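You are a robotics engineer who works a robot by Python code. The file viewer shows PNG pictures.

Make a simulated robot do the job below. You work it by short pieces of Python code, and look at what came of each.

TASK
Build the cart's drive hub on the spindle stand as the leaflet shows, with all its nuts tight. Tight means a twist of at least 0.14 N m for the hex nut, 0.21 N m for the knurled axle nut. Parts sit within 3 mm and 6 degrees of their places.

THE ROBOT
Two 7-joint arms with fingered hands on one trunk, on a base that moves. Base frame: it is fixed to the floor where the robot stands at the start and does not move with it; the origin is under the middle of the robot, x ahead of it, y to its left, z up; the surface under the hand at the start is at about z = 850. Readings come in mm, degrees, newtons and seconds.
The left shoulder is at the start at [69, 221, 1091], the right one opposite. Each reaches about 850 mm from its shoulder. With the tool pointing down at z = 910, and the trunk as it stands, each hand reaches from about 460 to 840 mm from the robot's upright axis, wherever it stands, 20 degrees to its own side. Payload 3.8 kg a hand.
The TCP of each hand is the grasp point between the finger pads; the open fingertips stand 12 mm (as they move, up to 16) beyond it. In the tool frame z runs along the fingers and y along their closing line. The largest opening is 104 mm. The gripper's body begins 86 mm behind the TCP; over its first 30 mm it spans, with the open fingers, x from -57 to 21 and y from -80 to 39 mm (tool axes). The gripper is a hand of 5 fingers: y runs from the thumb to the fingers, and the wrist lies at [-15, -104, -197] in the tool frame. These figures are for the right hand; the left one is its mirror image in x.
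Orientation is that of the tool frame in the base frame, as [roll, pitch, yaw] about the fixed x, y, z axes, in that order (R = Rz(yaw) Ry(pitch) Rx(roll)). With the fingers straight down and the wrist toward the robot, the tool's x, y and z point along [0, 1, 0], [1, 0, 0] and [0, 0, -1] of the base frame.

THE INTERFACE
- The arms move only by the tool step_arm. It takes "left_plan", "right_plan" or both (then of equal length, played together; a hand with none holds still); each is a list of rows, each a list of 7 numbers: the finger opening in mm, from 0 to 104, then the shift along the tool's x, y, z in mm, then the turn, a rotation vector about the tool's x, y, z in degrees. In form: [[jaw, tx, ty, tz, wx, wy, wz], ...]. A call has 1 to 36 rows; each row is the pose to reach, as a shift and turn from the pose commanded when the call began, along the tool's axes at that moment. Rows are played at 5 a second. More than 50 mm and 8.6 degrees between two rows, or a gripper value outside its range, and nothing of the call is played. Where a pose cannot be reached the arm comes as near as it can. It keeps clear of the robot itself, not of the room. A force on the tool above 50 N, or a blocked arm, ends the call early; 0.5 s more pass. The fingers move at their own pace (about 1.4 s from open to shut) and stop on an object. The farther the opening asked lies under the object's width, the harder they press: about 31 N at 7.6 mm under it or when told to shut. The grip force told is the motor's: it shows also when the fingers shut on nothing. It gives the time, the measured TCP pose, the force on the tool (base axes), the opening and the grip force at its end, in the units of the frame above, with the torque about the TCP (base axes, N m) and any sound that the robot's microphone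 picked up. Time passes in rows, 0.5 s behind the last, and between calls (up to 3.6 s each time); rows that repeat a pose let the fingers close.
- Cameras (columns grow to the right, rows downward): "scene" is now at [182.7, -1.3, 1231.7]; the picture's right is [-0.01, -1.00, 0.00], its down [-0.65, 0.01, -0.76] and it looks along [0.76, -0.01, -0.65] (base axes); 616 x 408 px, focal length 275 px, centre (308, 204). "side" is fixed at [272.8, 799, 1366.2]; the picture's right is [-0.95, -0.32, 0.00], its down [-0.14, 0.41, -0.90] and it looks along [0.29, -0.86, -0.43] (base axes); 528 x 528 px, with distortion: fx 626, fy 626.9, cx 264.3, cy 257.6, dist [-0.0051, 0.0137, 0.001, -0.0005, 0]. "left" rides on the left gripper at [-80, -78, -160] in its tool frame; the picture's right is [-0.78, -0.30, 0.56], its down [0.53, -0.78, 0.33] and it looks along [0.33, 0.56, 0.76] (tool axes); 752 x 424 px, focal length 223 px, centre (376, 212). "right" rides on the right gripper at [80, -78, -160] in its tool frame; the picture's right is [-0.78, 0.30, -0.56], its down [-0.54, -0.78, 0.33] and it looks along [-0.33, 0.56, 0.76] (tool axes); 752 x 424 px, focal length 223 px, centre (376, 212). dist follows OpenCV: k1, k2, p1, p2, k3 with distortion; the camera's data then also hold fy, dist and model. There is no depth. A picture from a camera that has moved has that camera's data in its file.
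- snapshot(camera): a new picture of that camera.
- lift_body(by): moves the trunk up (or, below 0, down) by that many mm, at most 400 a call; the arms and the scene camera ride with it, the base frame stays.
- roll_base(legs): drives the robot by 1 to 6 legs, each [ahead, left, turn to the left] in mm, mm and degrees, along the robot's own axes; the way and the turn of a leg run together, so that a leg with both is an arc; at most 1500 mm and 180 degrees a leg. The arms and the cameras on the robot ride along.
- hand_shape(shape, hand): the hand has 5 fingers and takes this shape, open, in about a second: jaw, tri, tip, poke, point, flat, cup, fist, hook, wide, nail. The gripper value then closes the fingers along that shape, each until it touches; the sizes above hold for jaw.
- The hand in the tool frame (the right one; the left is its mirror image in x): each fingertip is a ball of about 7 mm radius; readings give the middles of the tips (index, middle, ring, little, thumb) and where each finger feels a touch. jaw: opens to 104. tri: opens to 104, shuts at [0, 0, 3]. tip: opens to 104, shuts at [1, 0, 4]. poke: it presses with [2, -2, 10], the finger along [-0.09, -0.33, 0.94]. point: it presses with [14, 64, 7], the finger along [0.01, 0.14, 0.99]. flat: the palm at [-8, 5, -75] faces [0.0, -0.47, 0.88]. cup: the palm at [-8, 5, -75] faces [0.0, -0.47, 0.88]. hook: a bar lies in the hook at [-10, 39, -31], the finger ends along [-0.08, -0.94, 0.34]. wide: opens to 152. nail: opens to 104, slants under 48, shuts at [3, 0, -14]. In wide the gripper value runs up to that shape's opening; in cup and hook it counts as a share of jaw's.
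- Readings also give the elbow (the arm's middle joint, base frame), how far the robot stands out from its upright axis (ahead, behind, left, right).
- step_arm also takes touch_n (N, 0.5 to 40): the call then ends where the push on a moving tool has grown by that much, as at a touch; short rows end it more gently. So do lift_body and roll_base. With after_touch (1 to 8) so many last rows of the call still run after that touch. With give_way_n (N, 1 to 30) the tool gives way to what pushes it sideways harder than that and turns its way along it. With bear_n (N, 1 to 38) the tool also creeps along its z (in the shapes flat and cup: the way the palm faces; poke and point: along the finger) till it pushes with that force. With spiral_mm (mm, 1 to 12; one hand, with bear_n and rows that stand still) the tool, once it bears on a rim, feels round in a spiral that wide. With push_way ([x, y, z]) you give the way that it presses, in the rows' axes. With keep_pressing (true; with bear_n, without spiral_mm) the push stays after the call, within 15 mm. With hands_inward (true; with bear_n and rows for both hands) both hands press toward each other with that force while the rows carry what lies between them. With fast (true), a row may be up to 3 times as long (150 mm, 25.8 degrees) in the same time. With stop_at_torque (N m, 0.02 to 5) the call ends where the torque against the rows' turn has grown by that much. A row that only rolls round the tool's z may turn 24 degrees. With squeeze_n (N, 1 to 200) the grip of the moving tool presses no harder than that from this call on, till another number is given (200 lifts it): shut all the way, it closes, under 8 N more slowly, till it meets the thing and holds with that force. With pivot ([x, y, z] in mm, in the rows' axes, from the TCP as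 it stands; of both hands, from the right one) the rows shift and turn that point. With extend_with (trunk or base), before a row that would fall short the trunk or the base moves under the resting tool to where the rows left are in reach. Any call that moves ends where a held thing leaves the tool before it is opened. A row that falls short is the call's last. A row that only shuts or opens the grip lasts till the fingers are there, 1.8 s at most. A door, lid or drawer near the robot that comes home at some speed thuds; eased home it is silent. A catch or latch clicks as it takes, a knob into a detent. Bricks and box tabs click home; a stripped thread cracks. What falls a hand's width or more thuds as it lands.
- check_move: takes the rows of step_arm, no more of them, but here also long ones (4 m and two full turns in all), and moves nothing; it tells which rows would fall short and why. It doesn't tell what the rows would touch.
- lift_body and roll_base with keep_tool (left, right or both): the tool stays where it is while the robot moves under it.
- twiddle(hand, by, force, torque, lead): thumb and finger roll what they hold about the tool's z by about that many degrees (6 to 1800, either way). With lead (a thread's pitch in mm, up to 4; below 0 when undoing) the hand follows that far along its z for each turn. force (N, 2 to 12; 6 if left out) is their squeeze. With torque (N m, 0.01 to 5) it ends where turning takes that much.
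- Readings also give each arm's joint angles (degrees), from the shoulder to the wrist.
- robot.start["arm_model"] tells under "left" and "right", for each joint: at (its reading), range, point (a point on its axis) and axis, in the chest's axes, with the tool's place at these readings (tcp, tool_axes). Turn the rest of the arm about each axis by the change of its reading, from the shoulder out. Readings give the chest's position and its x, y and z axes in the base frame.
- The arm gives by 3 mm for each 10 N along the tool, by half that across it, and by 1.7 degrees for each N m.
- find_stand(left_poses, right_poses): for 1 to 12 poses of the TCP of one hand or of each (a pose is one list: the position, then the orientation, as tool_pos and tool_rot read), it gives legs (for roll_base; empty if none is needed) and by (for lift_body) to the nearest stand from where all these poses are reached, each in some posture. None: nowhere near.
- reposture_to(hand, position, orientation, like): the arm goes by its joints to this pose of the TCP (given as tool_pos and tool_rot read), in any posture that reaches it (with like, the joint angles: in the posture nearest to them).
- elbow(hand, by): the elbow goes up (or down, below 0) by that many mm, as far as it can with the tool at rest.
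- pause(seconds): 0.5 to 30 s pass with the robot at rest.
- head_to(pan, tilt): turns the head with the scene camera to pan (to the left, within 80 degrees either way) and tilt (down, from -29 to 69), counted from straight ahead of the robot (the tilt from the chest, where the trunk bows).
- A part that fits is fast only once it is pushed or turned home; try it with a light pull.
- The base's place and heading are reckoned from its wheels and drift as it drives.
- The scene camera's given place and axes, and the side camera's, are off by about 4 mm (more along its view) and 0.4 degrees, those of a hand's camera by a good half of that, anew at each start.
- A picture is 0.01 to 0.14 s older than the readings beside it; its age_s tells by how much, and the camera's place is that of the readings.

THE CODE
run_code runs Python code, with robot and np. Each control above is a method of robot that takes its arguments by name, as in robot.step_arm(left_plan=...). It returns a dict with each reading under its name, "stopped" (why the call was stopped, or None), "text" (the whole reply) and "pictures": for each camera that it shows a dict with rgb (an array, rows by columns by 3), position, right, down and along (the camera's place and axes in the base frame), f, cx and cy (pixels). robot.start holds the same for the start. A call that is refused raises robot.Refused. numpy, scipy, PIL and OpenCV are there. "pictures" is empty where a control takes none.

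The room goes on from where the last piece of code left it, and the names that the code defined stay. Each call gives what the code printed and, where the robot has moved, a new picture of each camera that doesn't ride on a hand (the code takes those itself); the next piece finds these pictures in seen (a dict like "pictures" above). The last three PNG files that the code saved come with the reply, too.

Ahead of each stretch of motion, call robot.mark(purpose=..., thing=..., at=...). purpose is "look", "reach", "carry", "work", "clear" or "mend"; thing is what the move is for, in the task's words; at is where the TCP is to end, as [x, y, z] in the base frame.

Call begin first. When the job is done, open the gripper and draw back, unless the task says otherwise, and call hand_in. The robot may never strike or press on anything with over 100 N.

Request:
begin()

```text
The code runs in /workdir/runs/start0.
time_s: 0.0
left_tool_pos: [457.7, 380.8, 1189.9]
left_tool_rot: [-179.9, 0.0, 90.1]
left_force: [0.0, -0.7, 0.1]
left_moment: [-0.02, 0.0, 0.01]
left_finger_gap: 104.0
left_grasp_force: 0.0
left_shape: jaw
left_fingertips: [[-5.8, 58.2, 3.4], [11.3, 59.0, 4.4], [28.3, 59.1, 0.2], [42.8, 57.1, -19.4], [0.1, -57.8, 2.0]]
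left_joint angles: [97.7, 65.6, -27.8, 99.4, 76.9, -115.2, 21.9]
left_elbow: [201.4, 482.0, 1108.9]
right_tool_pos: [456.6, -99.6, 1234.8]
right_tool_rot: [179.9, -0.2, 90.0]
right_force: [-0.3, -0.8, -0.5]
right_moment: [0.0, 0.0, 0.0]
right_finger_gap: 103.5
right_grasp_force: 0.1
right_shape: jaw
right_fingertips: [[5.7, 58.3, 3.1], [-11.5, 59.0, 4.0], [-28.0, 59.4, 0.5], [-42.2, 56.1, -18.8], [0.0, -58.0, 2.2]]
right_joint angles: [128.1, 33.0, -59.7, 97.0, -96.7, 115.1, -119.9]
right_elbow: [294.6, -358.7, 1217.9]
trunk travel left (down, up): [-175.0, 281.0]
robot x, y, heading: [-2.1, 1.2, -0.1]
stands out: [535.0, 316.0, 555.0, 436.0]
chest position: [30.1, -0.8, 1100.4]
chest axes: [[0.9785, 0.0, -0.2062], [0.0, 1.0, -0.0001], [0.2062, 0.0001, 0.9785]]
head pan, tilt: [-0.9, 28.6]
at 0 s; pictures: scene, side
```

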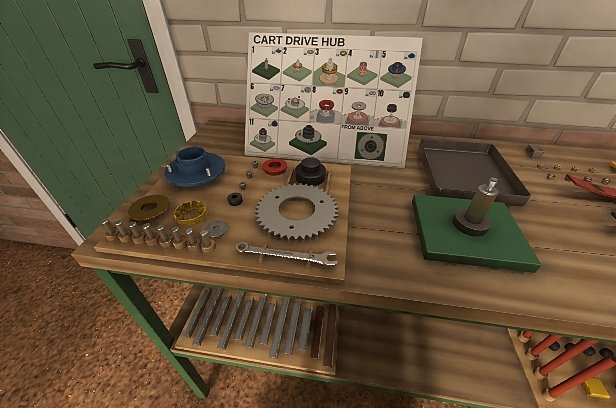

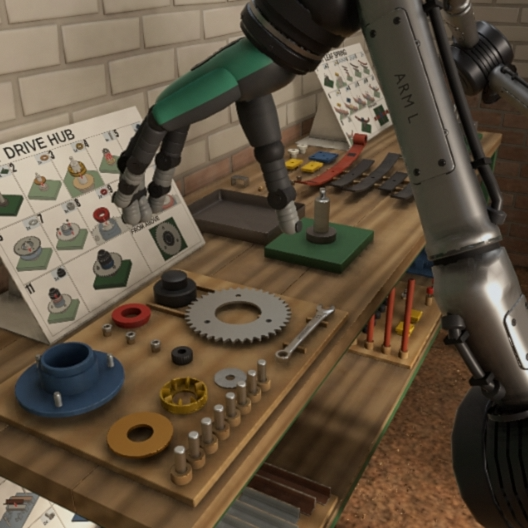

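```python
import numpy as np, cv2, json
from PIL import Image
print(robot.start.keys())
print(robot.start['arm_model'])
P={}
for c in ['scene','side','left','right']:
    r=robot.snapshot(camera=c)
    p=r['pictures'][c]; P[c]=p
    print(c,{k:(v if k!='rgb' else v.shape) for k,v in p.items()})
def save(p,name,box=None,s=1):
    im=Image.fromarray(np.asarray(p['rgb']).astype(np.uint8)) if isinstance(p,dict) else Image.fromarray(p)
    if box: im=im.crop(box)
    if s!=1: im=im.resize((int(im.width*s),int(im.height*s)),Image.LANCZOS)
    im.save(name)
save(P['scene'],'a.png',(235,20,435,180),6)
save(P['left'],'b.png',None,2)
save(P['right'],'c.png',None,2)
```

```text
dict_keys(['stopped', 'text', 'time_s', 'left_tool_pos', 'left_tool_rot', 'left_force', 'left_moment', 'left_finger_gap', 'left_grasp_force', 'left_shape', 'left_fingertips', 'left_joint angles', 'left_elbow', 'right_tool_pos', 'right_tool_rot', 'right_force', 'right_moment', 'right_finger_gap', 'right_grasp_force', 'right_shape', 'right_fingertips', 'right_joint angles', 'right_elbow', 'trunk travel left (down, up)', 'robot x, y, heading', 'stands out', 'chest position', 'chest axes', 'head pan, tilt', 'pictures', 'arm_model'])
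{'left': {'at': [97.67, 65.6, -27.76, 99.36, 76.86, -115.17, 21.93], 'range': [[-66.0, 170.0], [-23.0, 147.0], [-147.0, 147.0], [2.0, 144.0], [-164.0, 164.0], [-115.0, 115.0], [-172.0, 172.0]], 'point': [[39.6, 152.0, 0.2], [39.6, 221.0, 0.2], [75.5, 300.8, 5.1], [168.1, 481.3, 44.0], [205.8, 471.4, 145.8], [257.5, 396.0, 349.3], [298.9, 396.0, 313.1]], 'axis': [[0.0, -1.0, -0.0001], [-0.1337, -0.0001, 0.991], [-0.4094, -0.9107, -0.0553], [0.8609, -0.3655, -0.354], [-0.2315, 0.3381, -0.9122], [-0.2455, -0.9276, -0.2815], [-0.7535, -0.0001, 0.6574]], 'slides': [False, False, False, False, False, False, False], 'tcp': [400.3, 381.0, 177.8], 'tool_axes': [[0.0, 1.0, 0.0001], [0.9785, 0.0, 0.2061], [0.2061, 0.0001, -0.9785]]}, 'right': {'at': [128.15, 32.96, -59.67, 96.97, -96.67, 115.13, -119.9], 'range': [[-66.0, 170.0], [-23.0, 147.0], [-147.0, 147.0], [2.0, 144.0], [-164.0, 164.0], [-115.0, 115.0], [-172.0, 172.0]], 'point': [[39.7, -152.2, 0.2], [39.7, -221.2, 0.2], [97.4, -268.9, 45.6], [234.0, -358.6, 171.9], [251.1, -289.7, 254.6], [245.9, -114.6, 392.7], [287.3, -114.6, 356.6]], 'axis': [[0.0, -1.0, -0.0001], [0.6179, 0.0001, -0.7862], [0.6597, -0.5441, 0.5184], [-0.7494, -0.4238, 0.5088], [-0.0233, 0.7848, 0.6193], [-0.5703, 0.4984, -0.653], [0.7533, 0.0003, -0.6577]], 'slides': [False, False, False, False, False, False, False], 'tcp': [388.7, -99.6, 221.2], 'tool_axes': [[-0.0004, 1.0, 0.0001], [0.9786, 0.0003, 0.2058], [0.2058, 0.0001, -0.9786]]}}
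scene {'position': array([ 182.7,   -1.3, 1231.7]), 'right': array([-0.0146, -0.9999,  0.0032]), 'down': array([-0.6499,  0.0071, -0.76  ]), 'along': array([ 0.7599, -0.0131, -0.6499]), 'f': 274.9, 'cx': 308.0, 'cy': 204.0, 'age_s': 0.025, 'rgb': (408, 616, 3)}
side {'position': array([ 272.8,  799. , 1366.2]), 'right': array([-0.9471, -0.3208,  0.    ]), 'down': array([-0.1376,  0.4061, -0.9034]), 'along': array([ 0.2899, -0.8557, -0.4288]), 'f': 626.0, 'cx': 264.3, 'cy': 257.6, 'fy': 626.9, 'dist': array([-0.0051,  0.0137,  0.001 , -0.0005,  0.    ]), 'model': 'radial', 'age_s': 0.047, 'rgb': (528, 528, 3)}
left {'position': array([ 381.6,  300.2, 1348.9]), 'right': array([-0.2966, -0.7764, -0.5561]), 'down': array([-0.7765,  0.535 , -0.3327]), 'along': array([ 0.5558,  0.3332, -0.7615]), 'f': 223.3, 'cx': 376.0, 'cy': 212.0, 'age_s': 0.039, 'rgb': (424, 752, 3)}
right {'position': array([ 378.4,  -18.9, 1394.6]), 'right': array([ 0.296 , -0.7769,  0.5557]), 'down': array([-0.7772, -0.5341, -0.3326]), 'along': array([ 0.5552, -0.3334, -0.762 ]), 'f': 223.3, 'cx': 376.0, 'cy': 212.0, 'age_s': 0.037, 'rgb': (424, 752, 3)}
at 0 s; pictures: a.png, b.png, c.png
```

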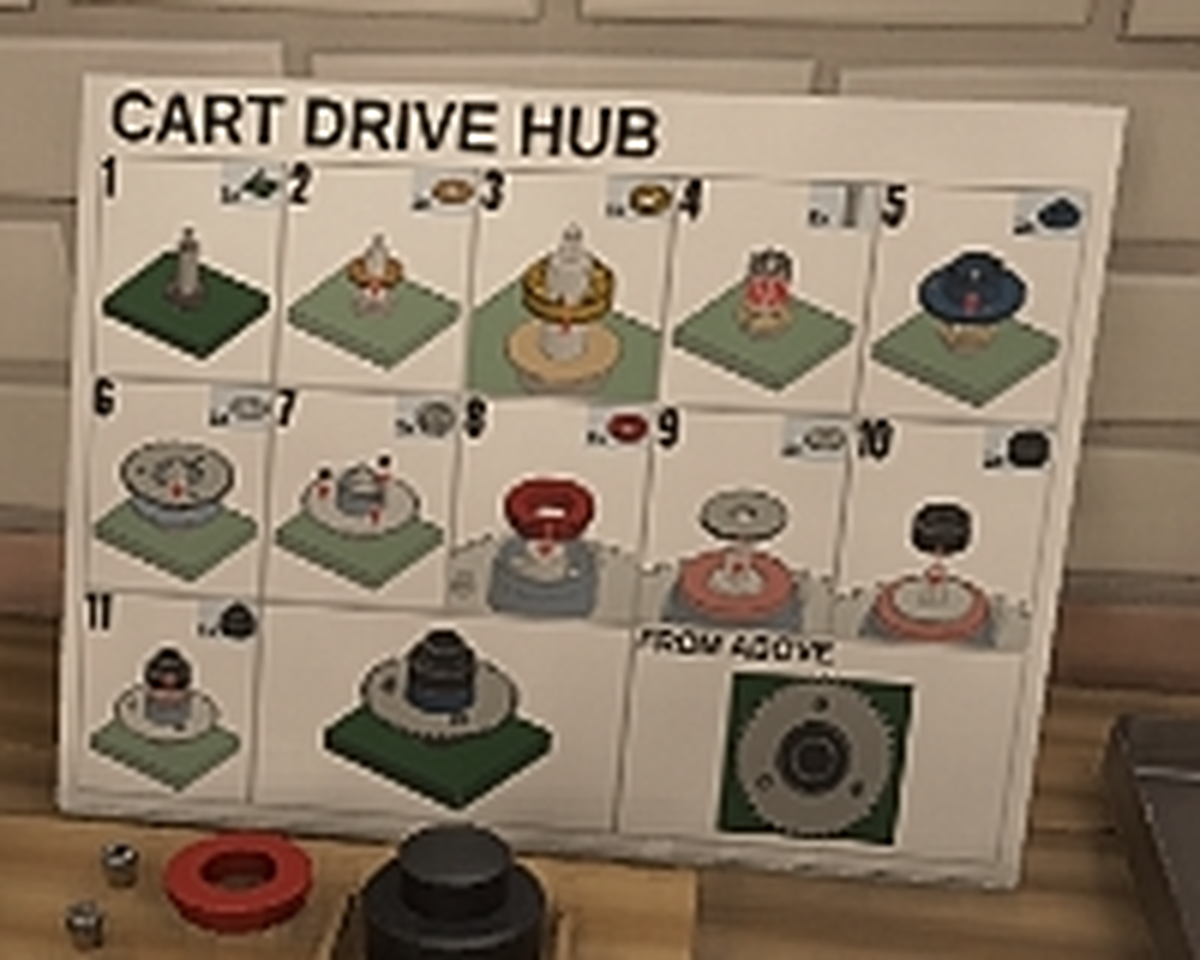

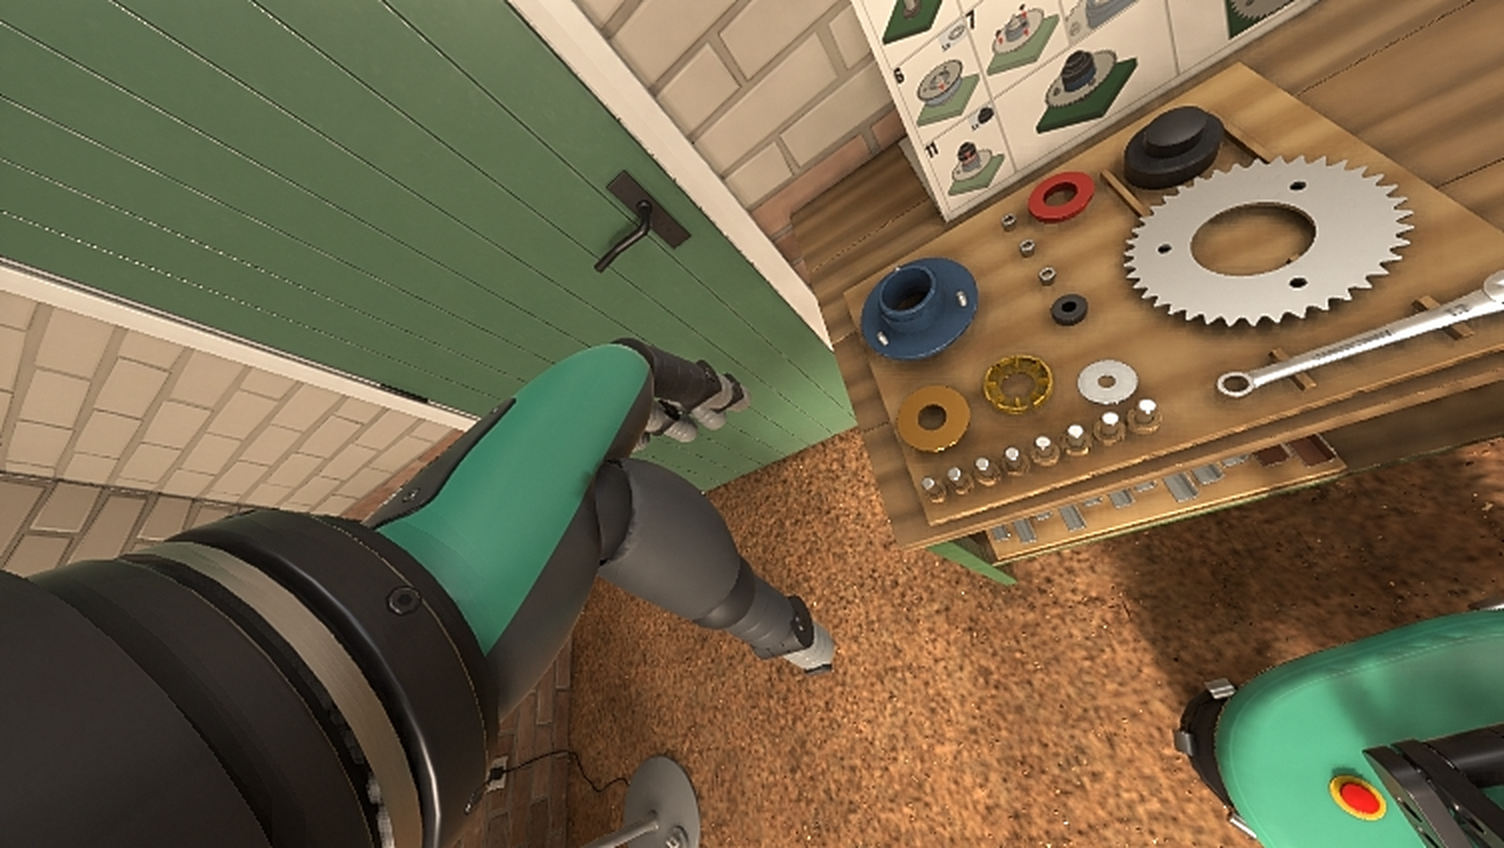

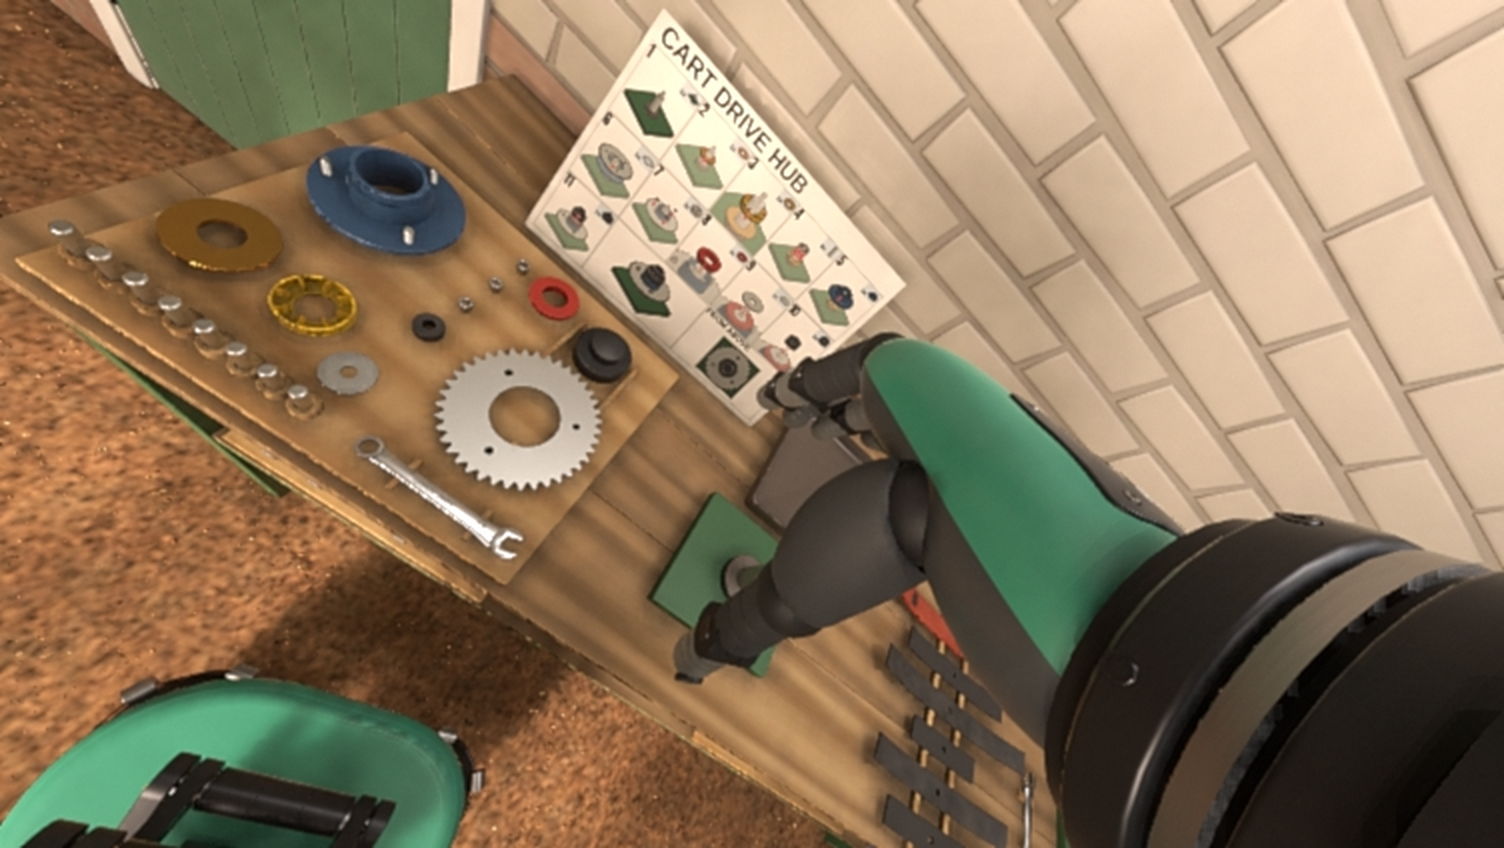

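```python
def avg(c,n=6):
    ims=[];
    for i in range(n):
        p=robot.snapshot(camera=c)['pictures'][c]; ims.append(p['rgb'].astype(np.float32))
    q=dict(p); q['rgb']=np.clip(np.mean(ims,0),0,255).astype(np.uint8)
    q['std']=np.std(ims,0).mean()
    return q
P0={c:avg(c) for c in ['scene','side','left','right']}
print({c:P0[c]['std'] for c in P0})
save(P0['side'],'a.png',(0,90,230,350),5)
save(P0['side'],'b.png',(0,250,350,510),4)
save(P0['scene'],'c.png',(80,135,360,290),5)
```

```text
{'scene': np.float32(0.6628562), 'side': np.float32(0.66362804), 'left': np.float32(2.27972), 'right': np.float32(4.773476)}
at 0 s; pictures: a.png, b.png, c.png
```

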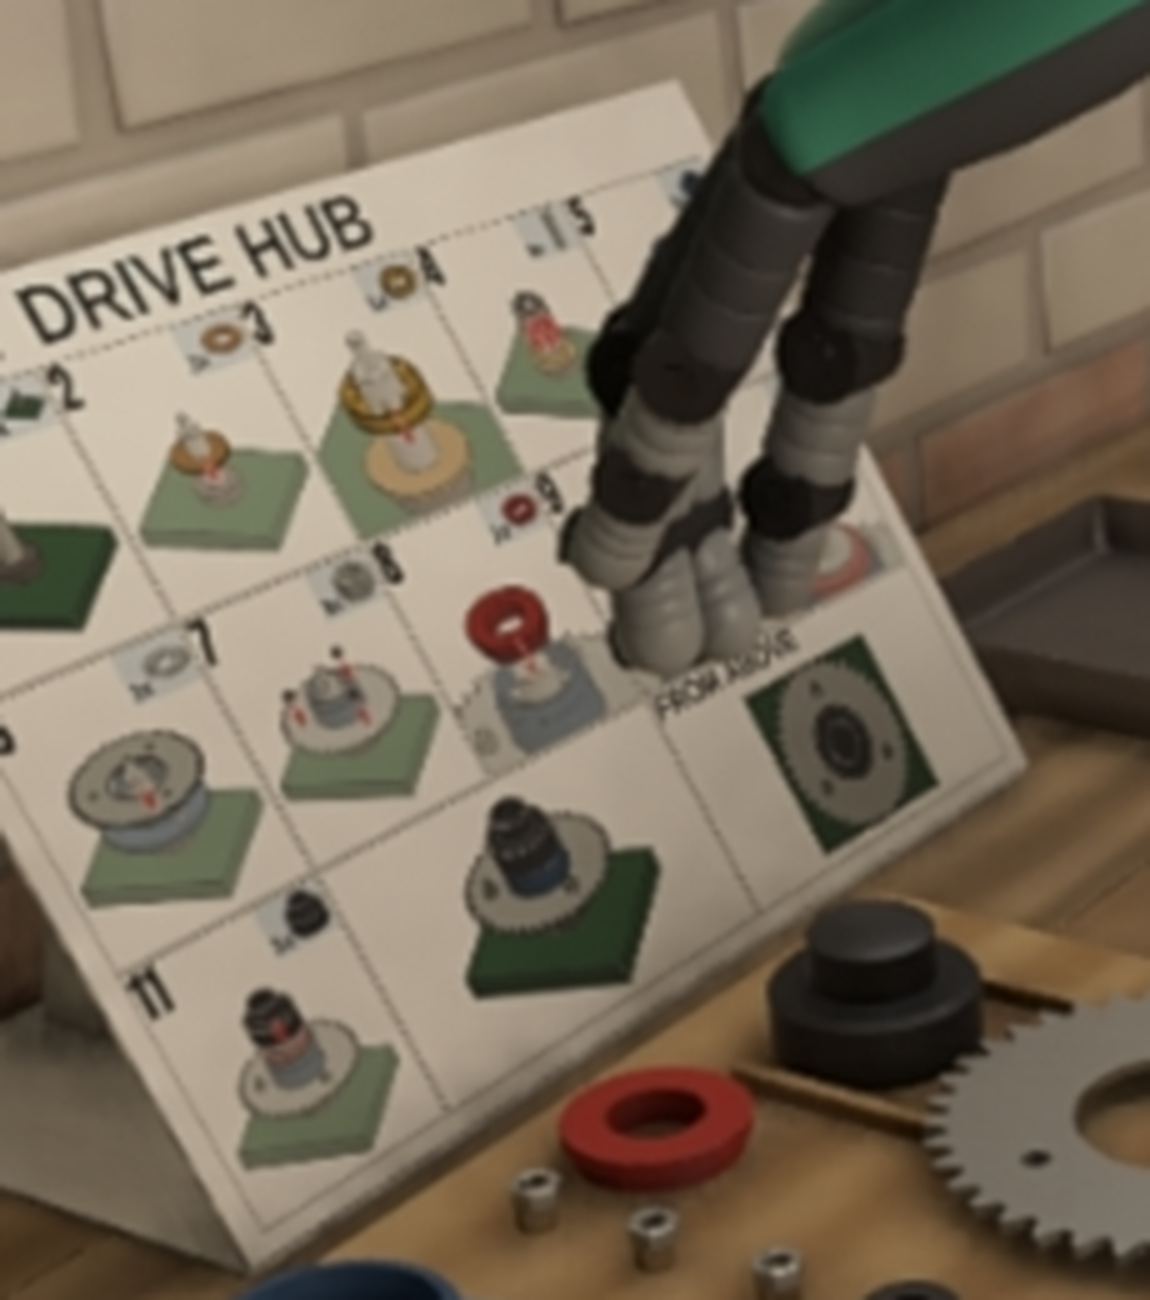

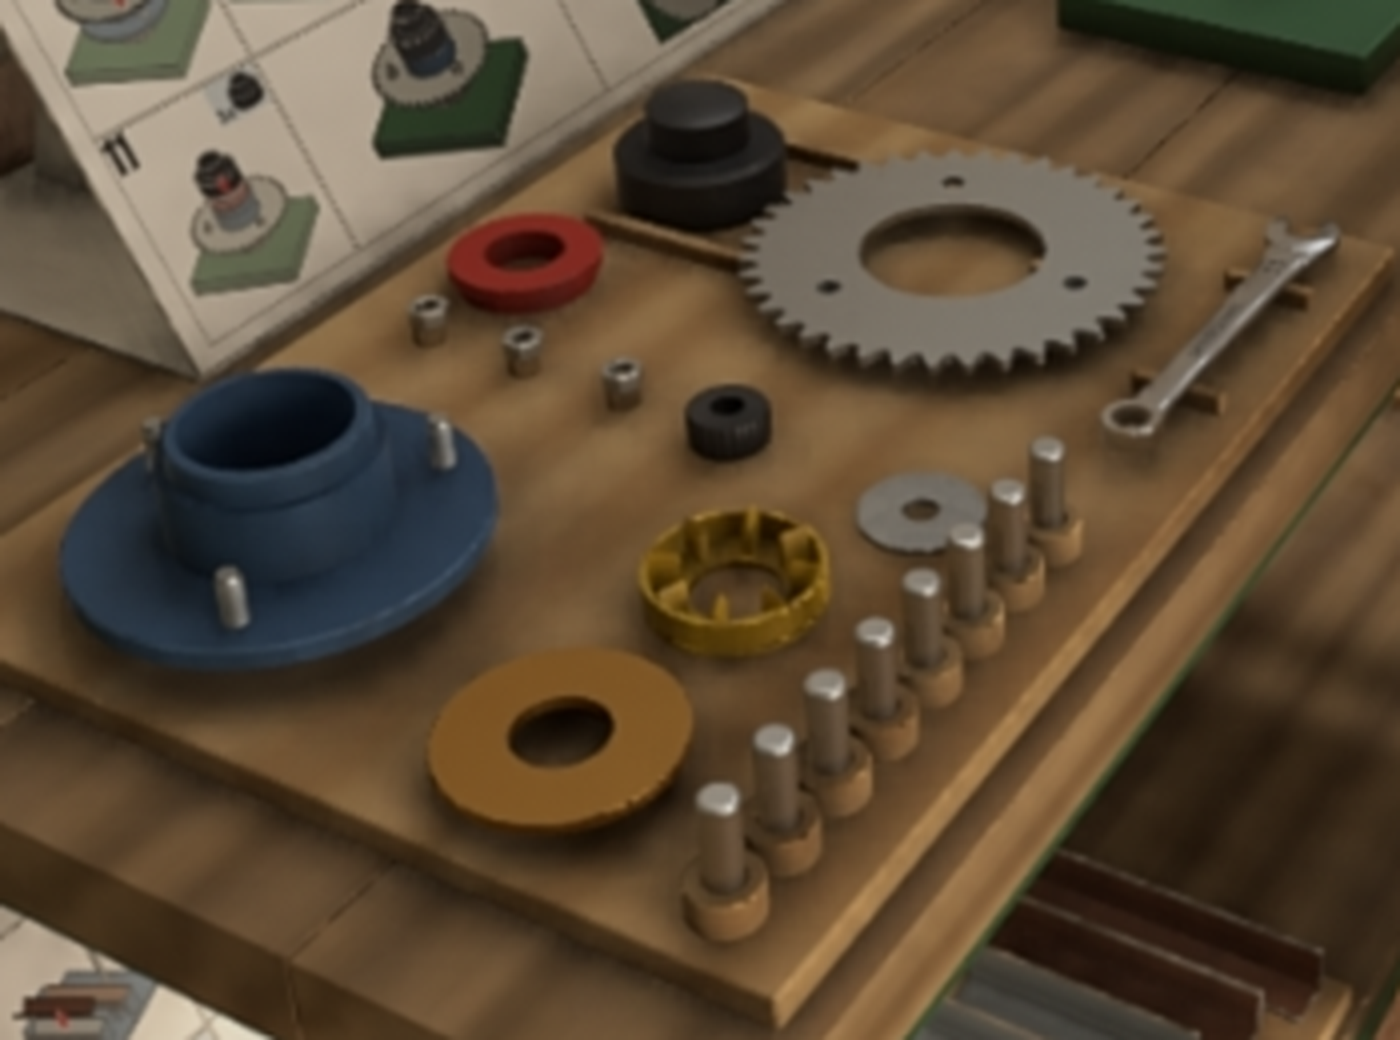

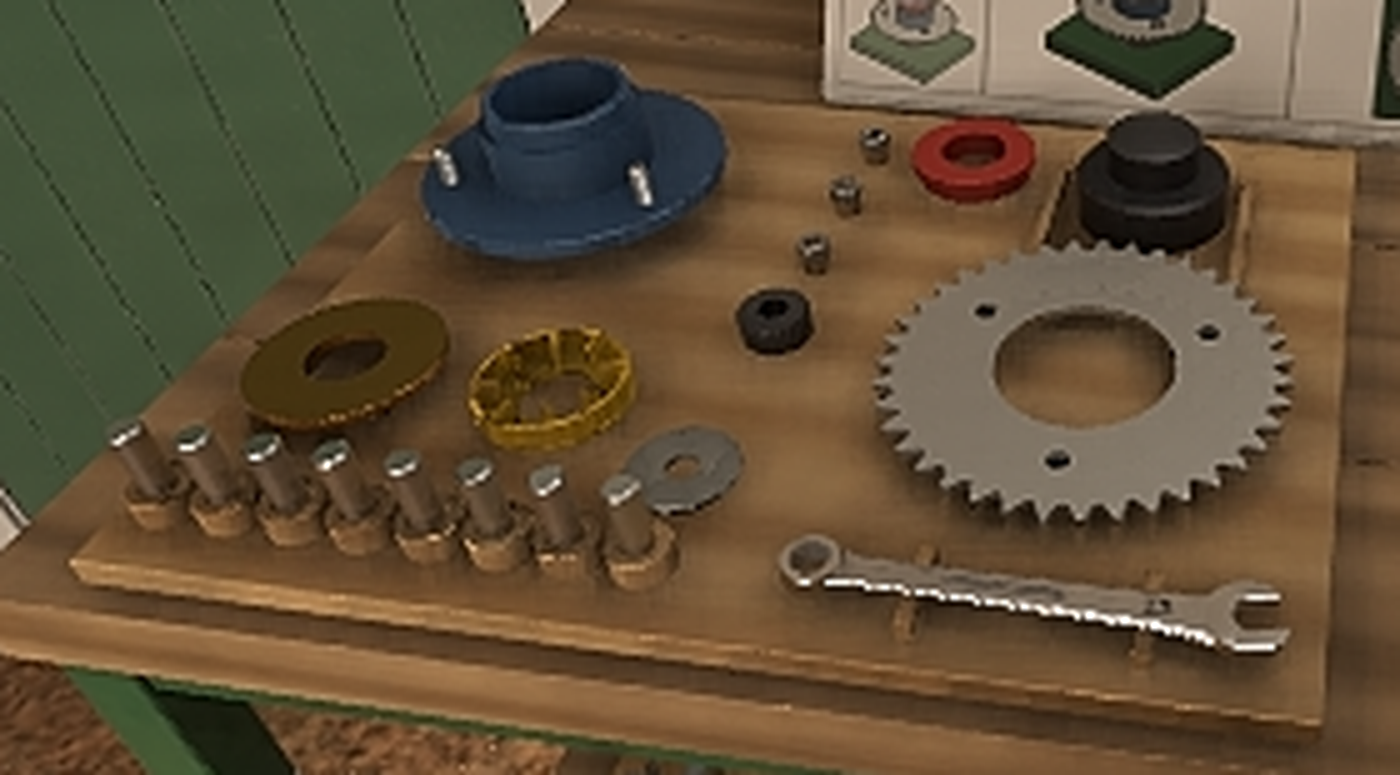

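```python
P0={c:avg(c,12) for c in ['scene','side','left','right']}
save(P0['right'],'a.png',(0,50,360,310),4.5)
save(P0['left'],'b.png',(410,10,752,280),4.5)
a=Image.fromarray(P0['scene']['rgb']).crop((400,160,560,285)).resize((960,750),Image.LANCZOS)
b=Image.fromarray(P0['side']['rgb']).crop((255,175,385,285)).resize((int(130*750/110),750),Image.LANCZOS)
c=Image.new('RGB',(a.width+b.width,750)); c.paste(a,(0,0)); c.paste(b,(a.width,0)); c.save('c.png')
```

```text
at 0 s; pictures: a.png, b.png, c.png
```

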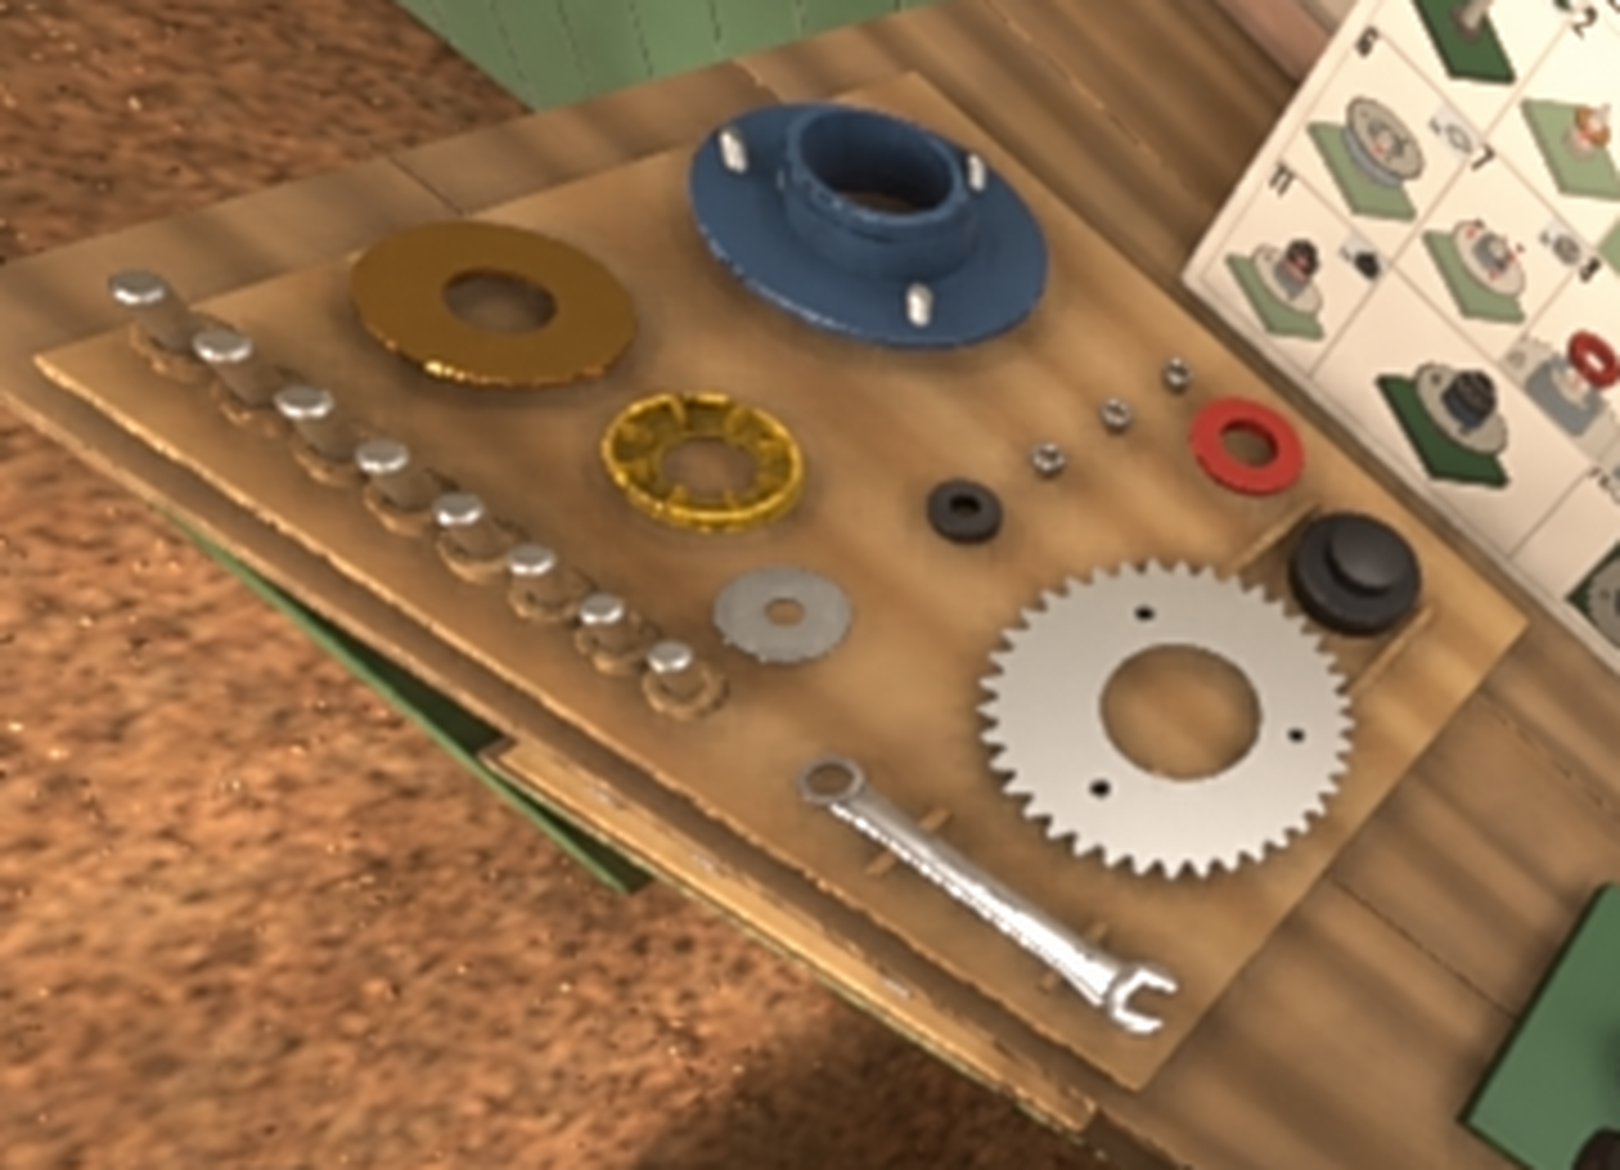

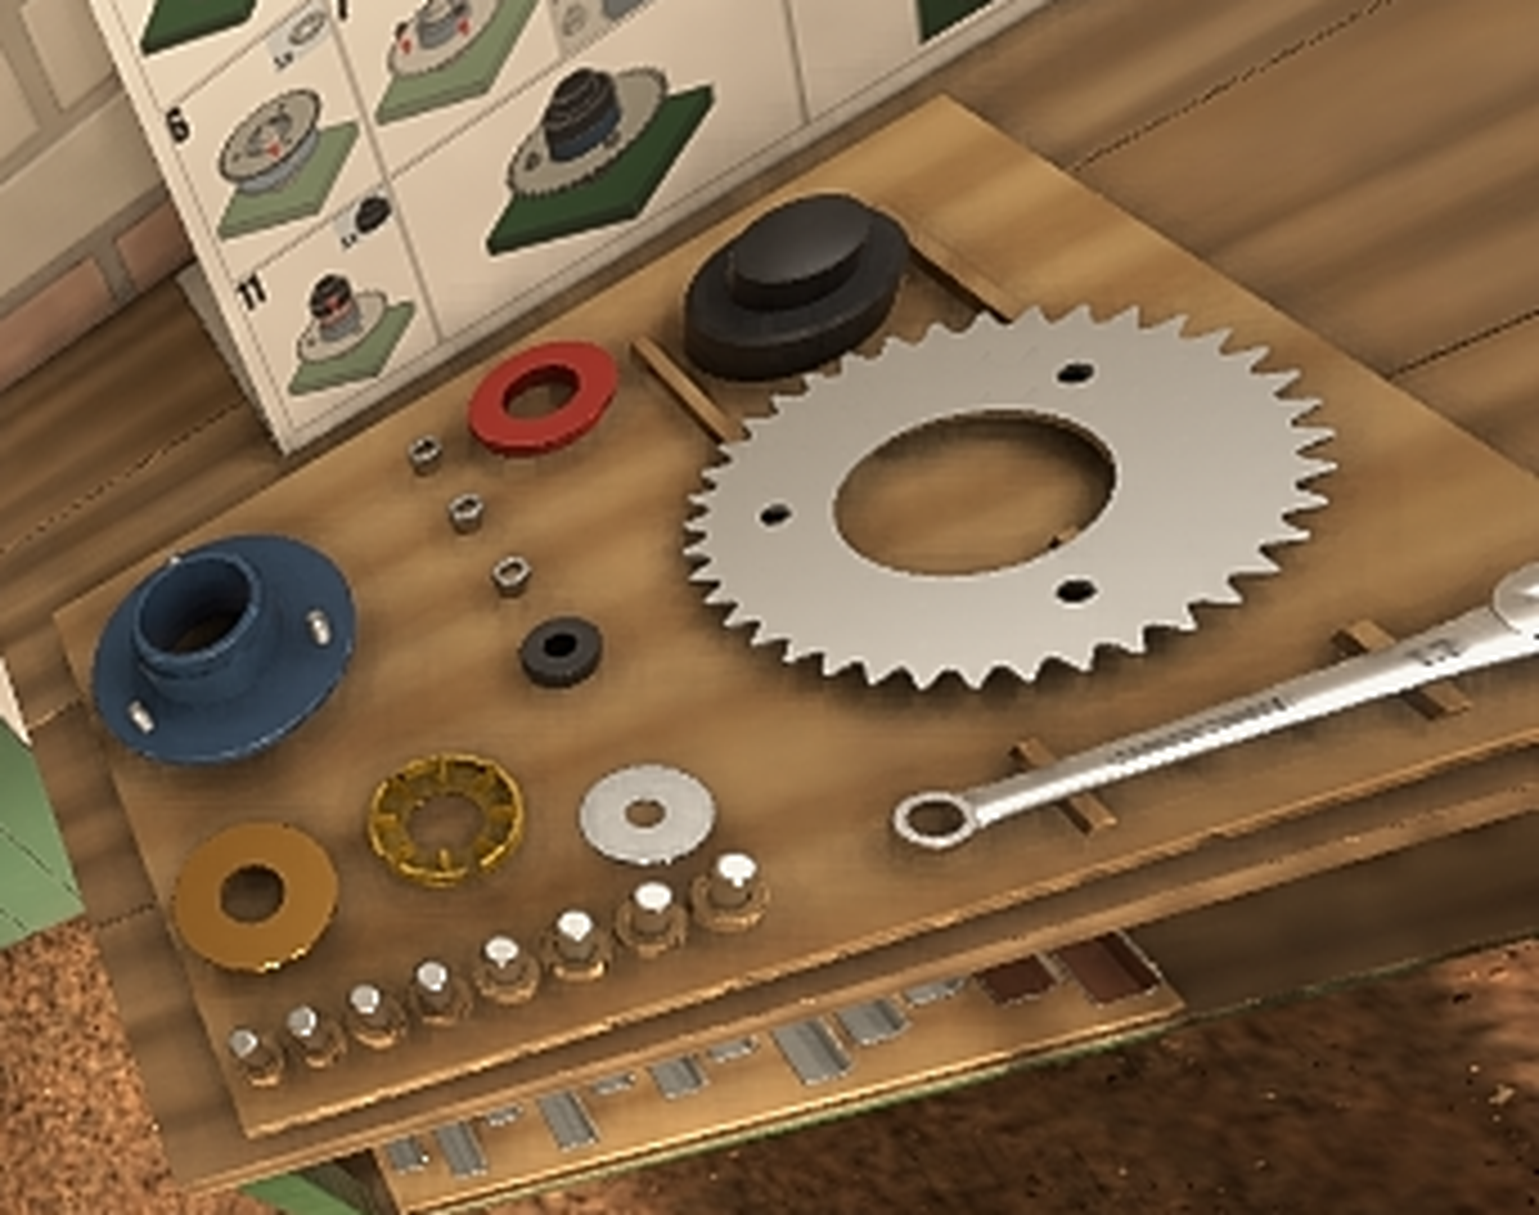

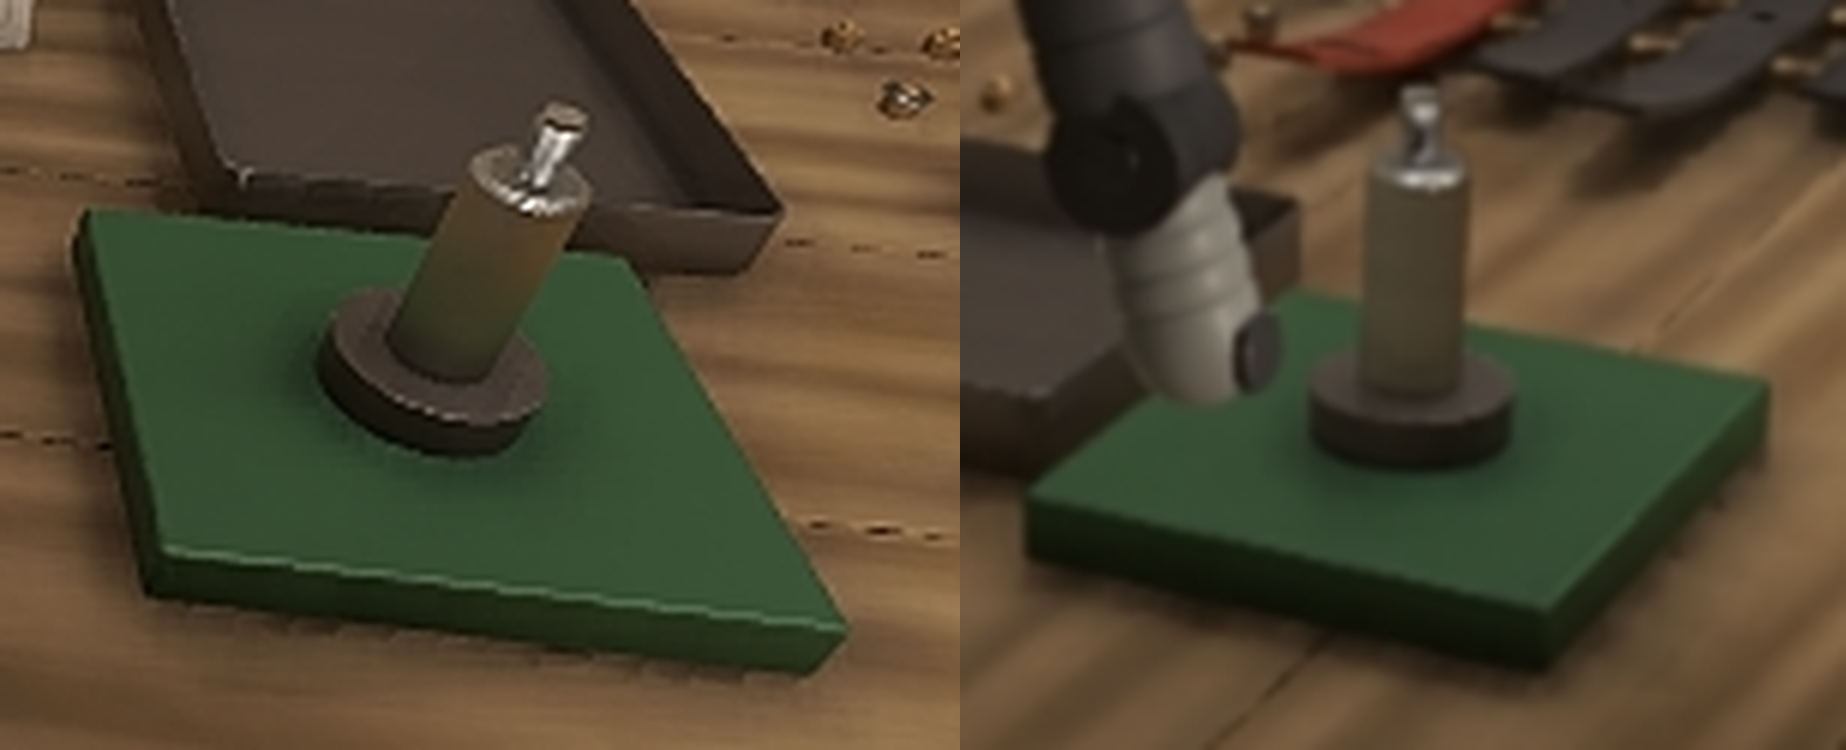

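```python
from scipy.spatial.transform import Rotation as Rot
from scipy.optimize import least_squares
np.set_printoptions(precision=2,suppress=True,linewidth=160)
def camR(p):
    M=np.array([p['right'],p['down'],p['along']],float).T
    U,_,V=np.linalg.svd(M); return U@V
def corr(p,d):
    q=dict(p); M=camR(p); q['position']=np.array(p['position'])+M@d[:3]; M=M@Rot.from_rotvec(np.radians(d[3:6])).as_matrix()
    q['right'],q['down'],q['along']=M.T; return q
def proj(p,X):
    X=np.asarray(X,float); M=np.array([p['right'],p['down'],p['along']]).T
    c=(X-p['position'])@M; x=c[...,0]/c[...,2]; y=c[...,1]/c[...,2]
    if 'dist' in p:
        k1,k2,p1,p2,k3=p['dist']; r2=x*x+y*y; g=1+k1*r2+k2*r2*r2+k3*r2**3
        x,y=x*g+2*p1*x*y+p2*(r2+2*x*x), y*g+p1*(r2+2*y*y)+2*p2*x*y
    return np.stack([p['cx']+p['f']*x,p['cy']+p.get('fy',p['f'])*y],-1)
def ray(p,uv):
    x=(uv[0]-p['cx'])/p['f']; y=(uv[1]-p['cy'])/p.get('fy',p['f'])
    if 'dist' in p:
        x,y=cv2.undistortPoints(np.array([[[x,y]]],float),np.eye(3),np.array(p['dist']))[0,0]
    d=x*np.array(p['right'])+y*np.array(p['down'])+np.array(p['along']); return d/np.linalg.norm(d)
def onz(p,uv,z):
    d=ray(p,uv); return p['position']+d*(z-p['position'][2])/d[2]
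def tri(obs):
    A=np.zeros((3,3));b=np.zeros(3)
    for p,uv in obs:
        d=ray(p,uv); M=np.eye(3)-np.outer(d,d); A+=M; b+=M@p['position']
    return np.linalg.solve(A,b)
O={c:{} for c in P0}
def add(c,x0,y0,s,d):
    for k,(X,Y) in d.items(): O[c][k]=np.array([x0+X/s,y0+Y/s])
def seq(n,l): return {f'{n}{i+1}':v for i,v in enumerate(l)}
add('scene',80,135,5,dict(FL=(72,562),FR=(1322,722),BR=(1354,150),hA=(987,311),hB=(1208,331),hC=(1058,459),kn=(773,306),wa=(684,466),br=(345,360),s1=(441,155),s2=(637,171),ring=(813,560),
   **seq('r',[(126,433),(193,438),(262,446),(331,454),(402,463),(476,471),(548,481),(623,489)]),**seq('n',[(875,138),(846,187),(814,245)])))
add('side',0,250,4,dict(FL=(778,997),hA=(829,287),hB=(953,181),hC=(1075,283),kn=(728,405),wa=(921,509),br=(561,733),s1=(229,573),s2=(441,422),s3=(153,424),ring=(1130,416),
   **seq('r',[(718,798),(774,739),(825,684),(875,631),(922,581),(966,536),(1008,491),(1047,448)]),**seq('n',[(428,304),(522,335),(622,367)])))
add('right',0,50,4.5,dict(FL=(36,358),FR=(1138,1088),BR=(1527,625),BL=(912,72),hA=(1145,612),hB=(1297,736),hC=(1101,788),kn=(964,505),wa=(784,611),br=(499,301),s1=(731,137),s2=(918,292),s3=(976,160),ring=(830,778),
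   **seq('r',[(137,288),(222,346),(304,402),(383,456),(459,509),(532,559),(602,608),(670,656)]),**seq('n',[(1177,371),(1115,411),(1047,456)])))
add('left',410,10,4.5,dict(FL=(250,1135),BR=(943,95),BL=(54,612),hA=(775,514),hB=(1075,373),hC=(1075,590),kn=(561,645),wa=(646,813),br=(252,894),s1=(135,708),s2=(317,618),s3=(174,560),ring=(936,817),
   **seq('r',[(243,1043),(302,1021),(365,998),(432,975),(502,951),(575,925),(653,897),(736,868)]),**seq('n',[(424,449),(466,507),(511,569)])))
add('scene',400,160,6,dict(pBL=(90,212),pFL=(163,548),pFR=(848,628),pBR=(626,259),top=(563,113)))
add('side',255-960/6.818,175,6.818,dict(pBL=(1028,494),pFL=(1548,612),pFR=(1770,380),pBR=(1298,290),top=(1420,95)))
add('right',0,0,2,dict(pBL=(714,492),pFL=(651,598)))
cams=list(P0); names=sorted({k for c in O for k in O[c]})
X0={k:tri([(P0[c],O[c][k]) for c in cams if k in O[c]]) for k in names}
sig={'scene':[3,3,5,.3,.3,.3],'side':[3,3,5,.3,.3,.3],'left':[2,2,3,.25,.25,.25],'right':[2,2,3,.25,.25,.25]}
def res(v):
    r=[];X=dict(zip(names,v[24:].reshape(-1,3)))
    for i,c in enumerate(cams):
        d=v[6*i:6*i+6]; q=corr(P0[c],d); r+=list(d/np.array(sig[c]))
        for k,uv in O[c].items(): r+=list((proj(q,X[k])-uv)/0.35)
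    return np.array(r)
s=least_squares(res,np.r_[np.zeros(24),np.concatenate([X0[k] for k in names])],loss='soft_l1')
D0={c:s.x[6*i:6*i+6] for i,c in enumerate(cams)}; X=dict(zip(names,s.x[24:].reshape(-1,3)))
C0={c:corr(P0[c],D0[c]) for c in cams}
print(D0,np.sqrt(np.mean(s.fun**2)))
for k in names: print(k,X[k],[np.round(np.linalg.norm(proj(C0[c],X[k])-O[c][k]),1) for c in cams if k in O[c]])
```

```text
{'scene': array([ 0.67,  0.71, -4.95,  0.16, -0.1 ,  0.05]), 'side': array([-3.26, -1.13,  3.35,  0.16, -0.21, -0.19]), 'left': array([-0.64,  1.15, -1.71, -0.05, -0.01,  0.  ]), 'right': array([-0.16,  0.06,  3.49, -0.08,  0.09,  0.01])} 0.5723945734837068
BL [827.92 310.56 868.03] [np.float64(0.1), np.float64(0.1)]
BR [ 760.18 -116.96  864.82] [np.float64(0.4), np.float64(0.1), np.float64(0.8)]
FL [500.52 366.7  864.29] [np.float64(0.2), np.float64(0.1), np.float64(0.4), np.float64(0.2)]
FR [431.06 -63.43 862.84] [np.float64(0.1), np.float64(0.1)]
br [595.65 307.64 875.73] [np.float64(0.3), np.float64(0.1), np.float64(0.4), np.float64(0.2)]
hA [623.08  54.92 875.46] [np.float64(0.0), np.float64(0.3), np.float64(0.1), np.float64(0.4)]
hB [607.84 -36.76 876.05] [np.float64(0.4), np.float64(0.1), np.float64(0.1), np.float64(0.4)]
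hC [535.96  22.28 875.73] [np.float64(0.3), np.float64(0.2), np.float64(0.1), np.float64(0.3)]
kn [622.11 142.89 878.37] [np.float64(0.5), np.float64(0.2), np.float64(0.1), np.float64(0.1)]
n1 [756.06 119.32 878.14] [np.float64(0.5), np.float64(0.1), np.float64(0.1), np.float64(0.3)]
n2 [712.2  126.67 878.17] [np.float64(0.2), np.float64(0.1), np.float64(0.1), np.float64(0.2)]
n3 [668.08 133.72 878.12] [np.float64(0.4), np.float64(0.1), np.float64(0.3), np.float64(0.1)]
pBL [ 629.11 -233.69  873.52] [np.float64(0.4), np.float64(0.3), np.float64(0.8)]
pBR [ 599.8  -407.38  874.22] [np.float64(0.0), np.float64(0.0)]
pFL [ 475.08 -206.4   874.91] [np.float64(0.4), np.float64(0.2), np.float64(0.5)]
pFR [ 446.8  -381.01  874.87] [np.float64(0.2), np.float64(0.3)]
r1 [525.94 343.99 903.19] [np.float64(0.4), np.float64(0.3), np.float64(0.0), np.float64(0.3)]
r2 [521.94 318.52 903.36] [np.float64(0.2), np.float64(0.0), np.float64(0.1), np.float64(0.2)]
r3 [518.06 293.1  903.13] [np.float64(0.1), np.float64(0.1), np.float64(0.2), np.float64(0.2)]
r4 [513.79 267.43 903.23] [np.float64(0.3), np.float64(0.1), np.float64(0.1), np.float64(0.1)]
r5 [509.5  241.79 903.15] [np.float64(0.3), np.float64(0.1), np.float64(0.1), np.float64(0.2)]
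r6 [505.55 216.35 902.6 ] [np.float64(0.2), np.float64(0.2), np.float64(0.2), np.float64(0.1)]
r7 [501.25 190.81 902.63] [np.float64(0.1), np.float64(0.2), np.float64(0.2), np.float64(0.1)]
r8 [497.12 165.12 902.64] [np.float64(0.3), np.float64(0.2), np.float64(0.3), np.float64(0.1)]
ring [487.79 104.18 878.28] [np.float64(0.6), np.float64(0.2), np.float64(0.1), np.float64(0.3)]
s1 [707.42 302.94 900.78] [np.float64(0.5), np.float64(0.1), np.float64(0.5), np.float64(0.3)]
s2 [691.46 211.72 900.39] [np.float64(0.2), np.float64(0.5), np.float64(0.2), np.float64(0.6)]
s3 [778.76 243.88 899.81] [np.float64(0.4), np.float64(0.7), np.float64(0.2)]
top [ 539.89 -308.27  977.35] [np.float64(0.1), np.float64(0.1)]
wa [542.21 163.14 867.36] [np.float64(0.2), np.float64(0.1), np.float64(0.1), np.float64(0.3)]
at 0 s; pictures: none, as the robot has not moved
```

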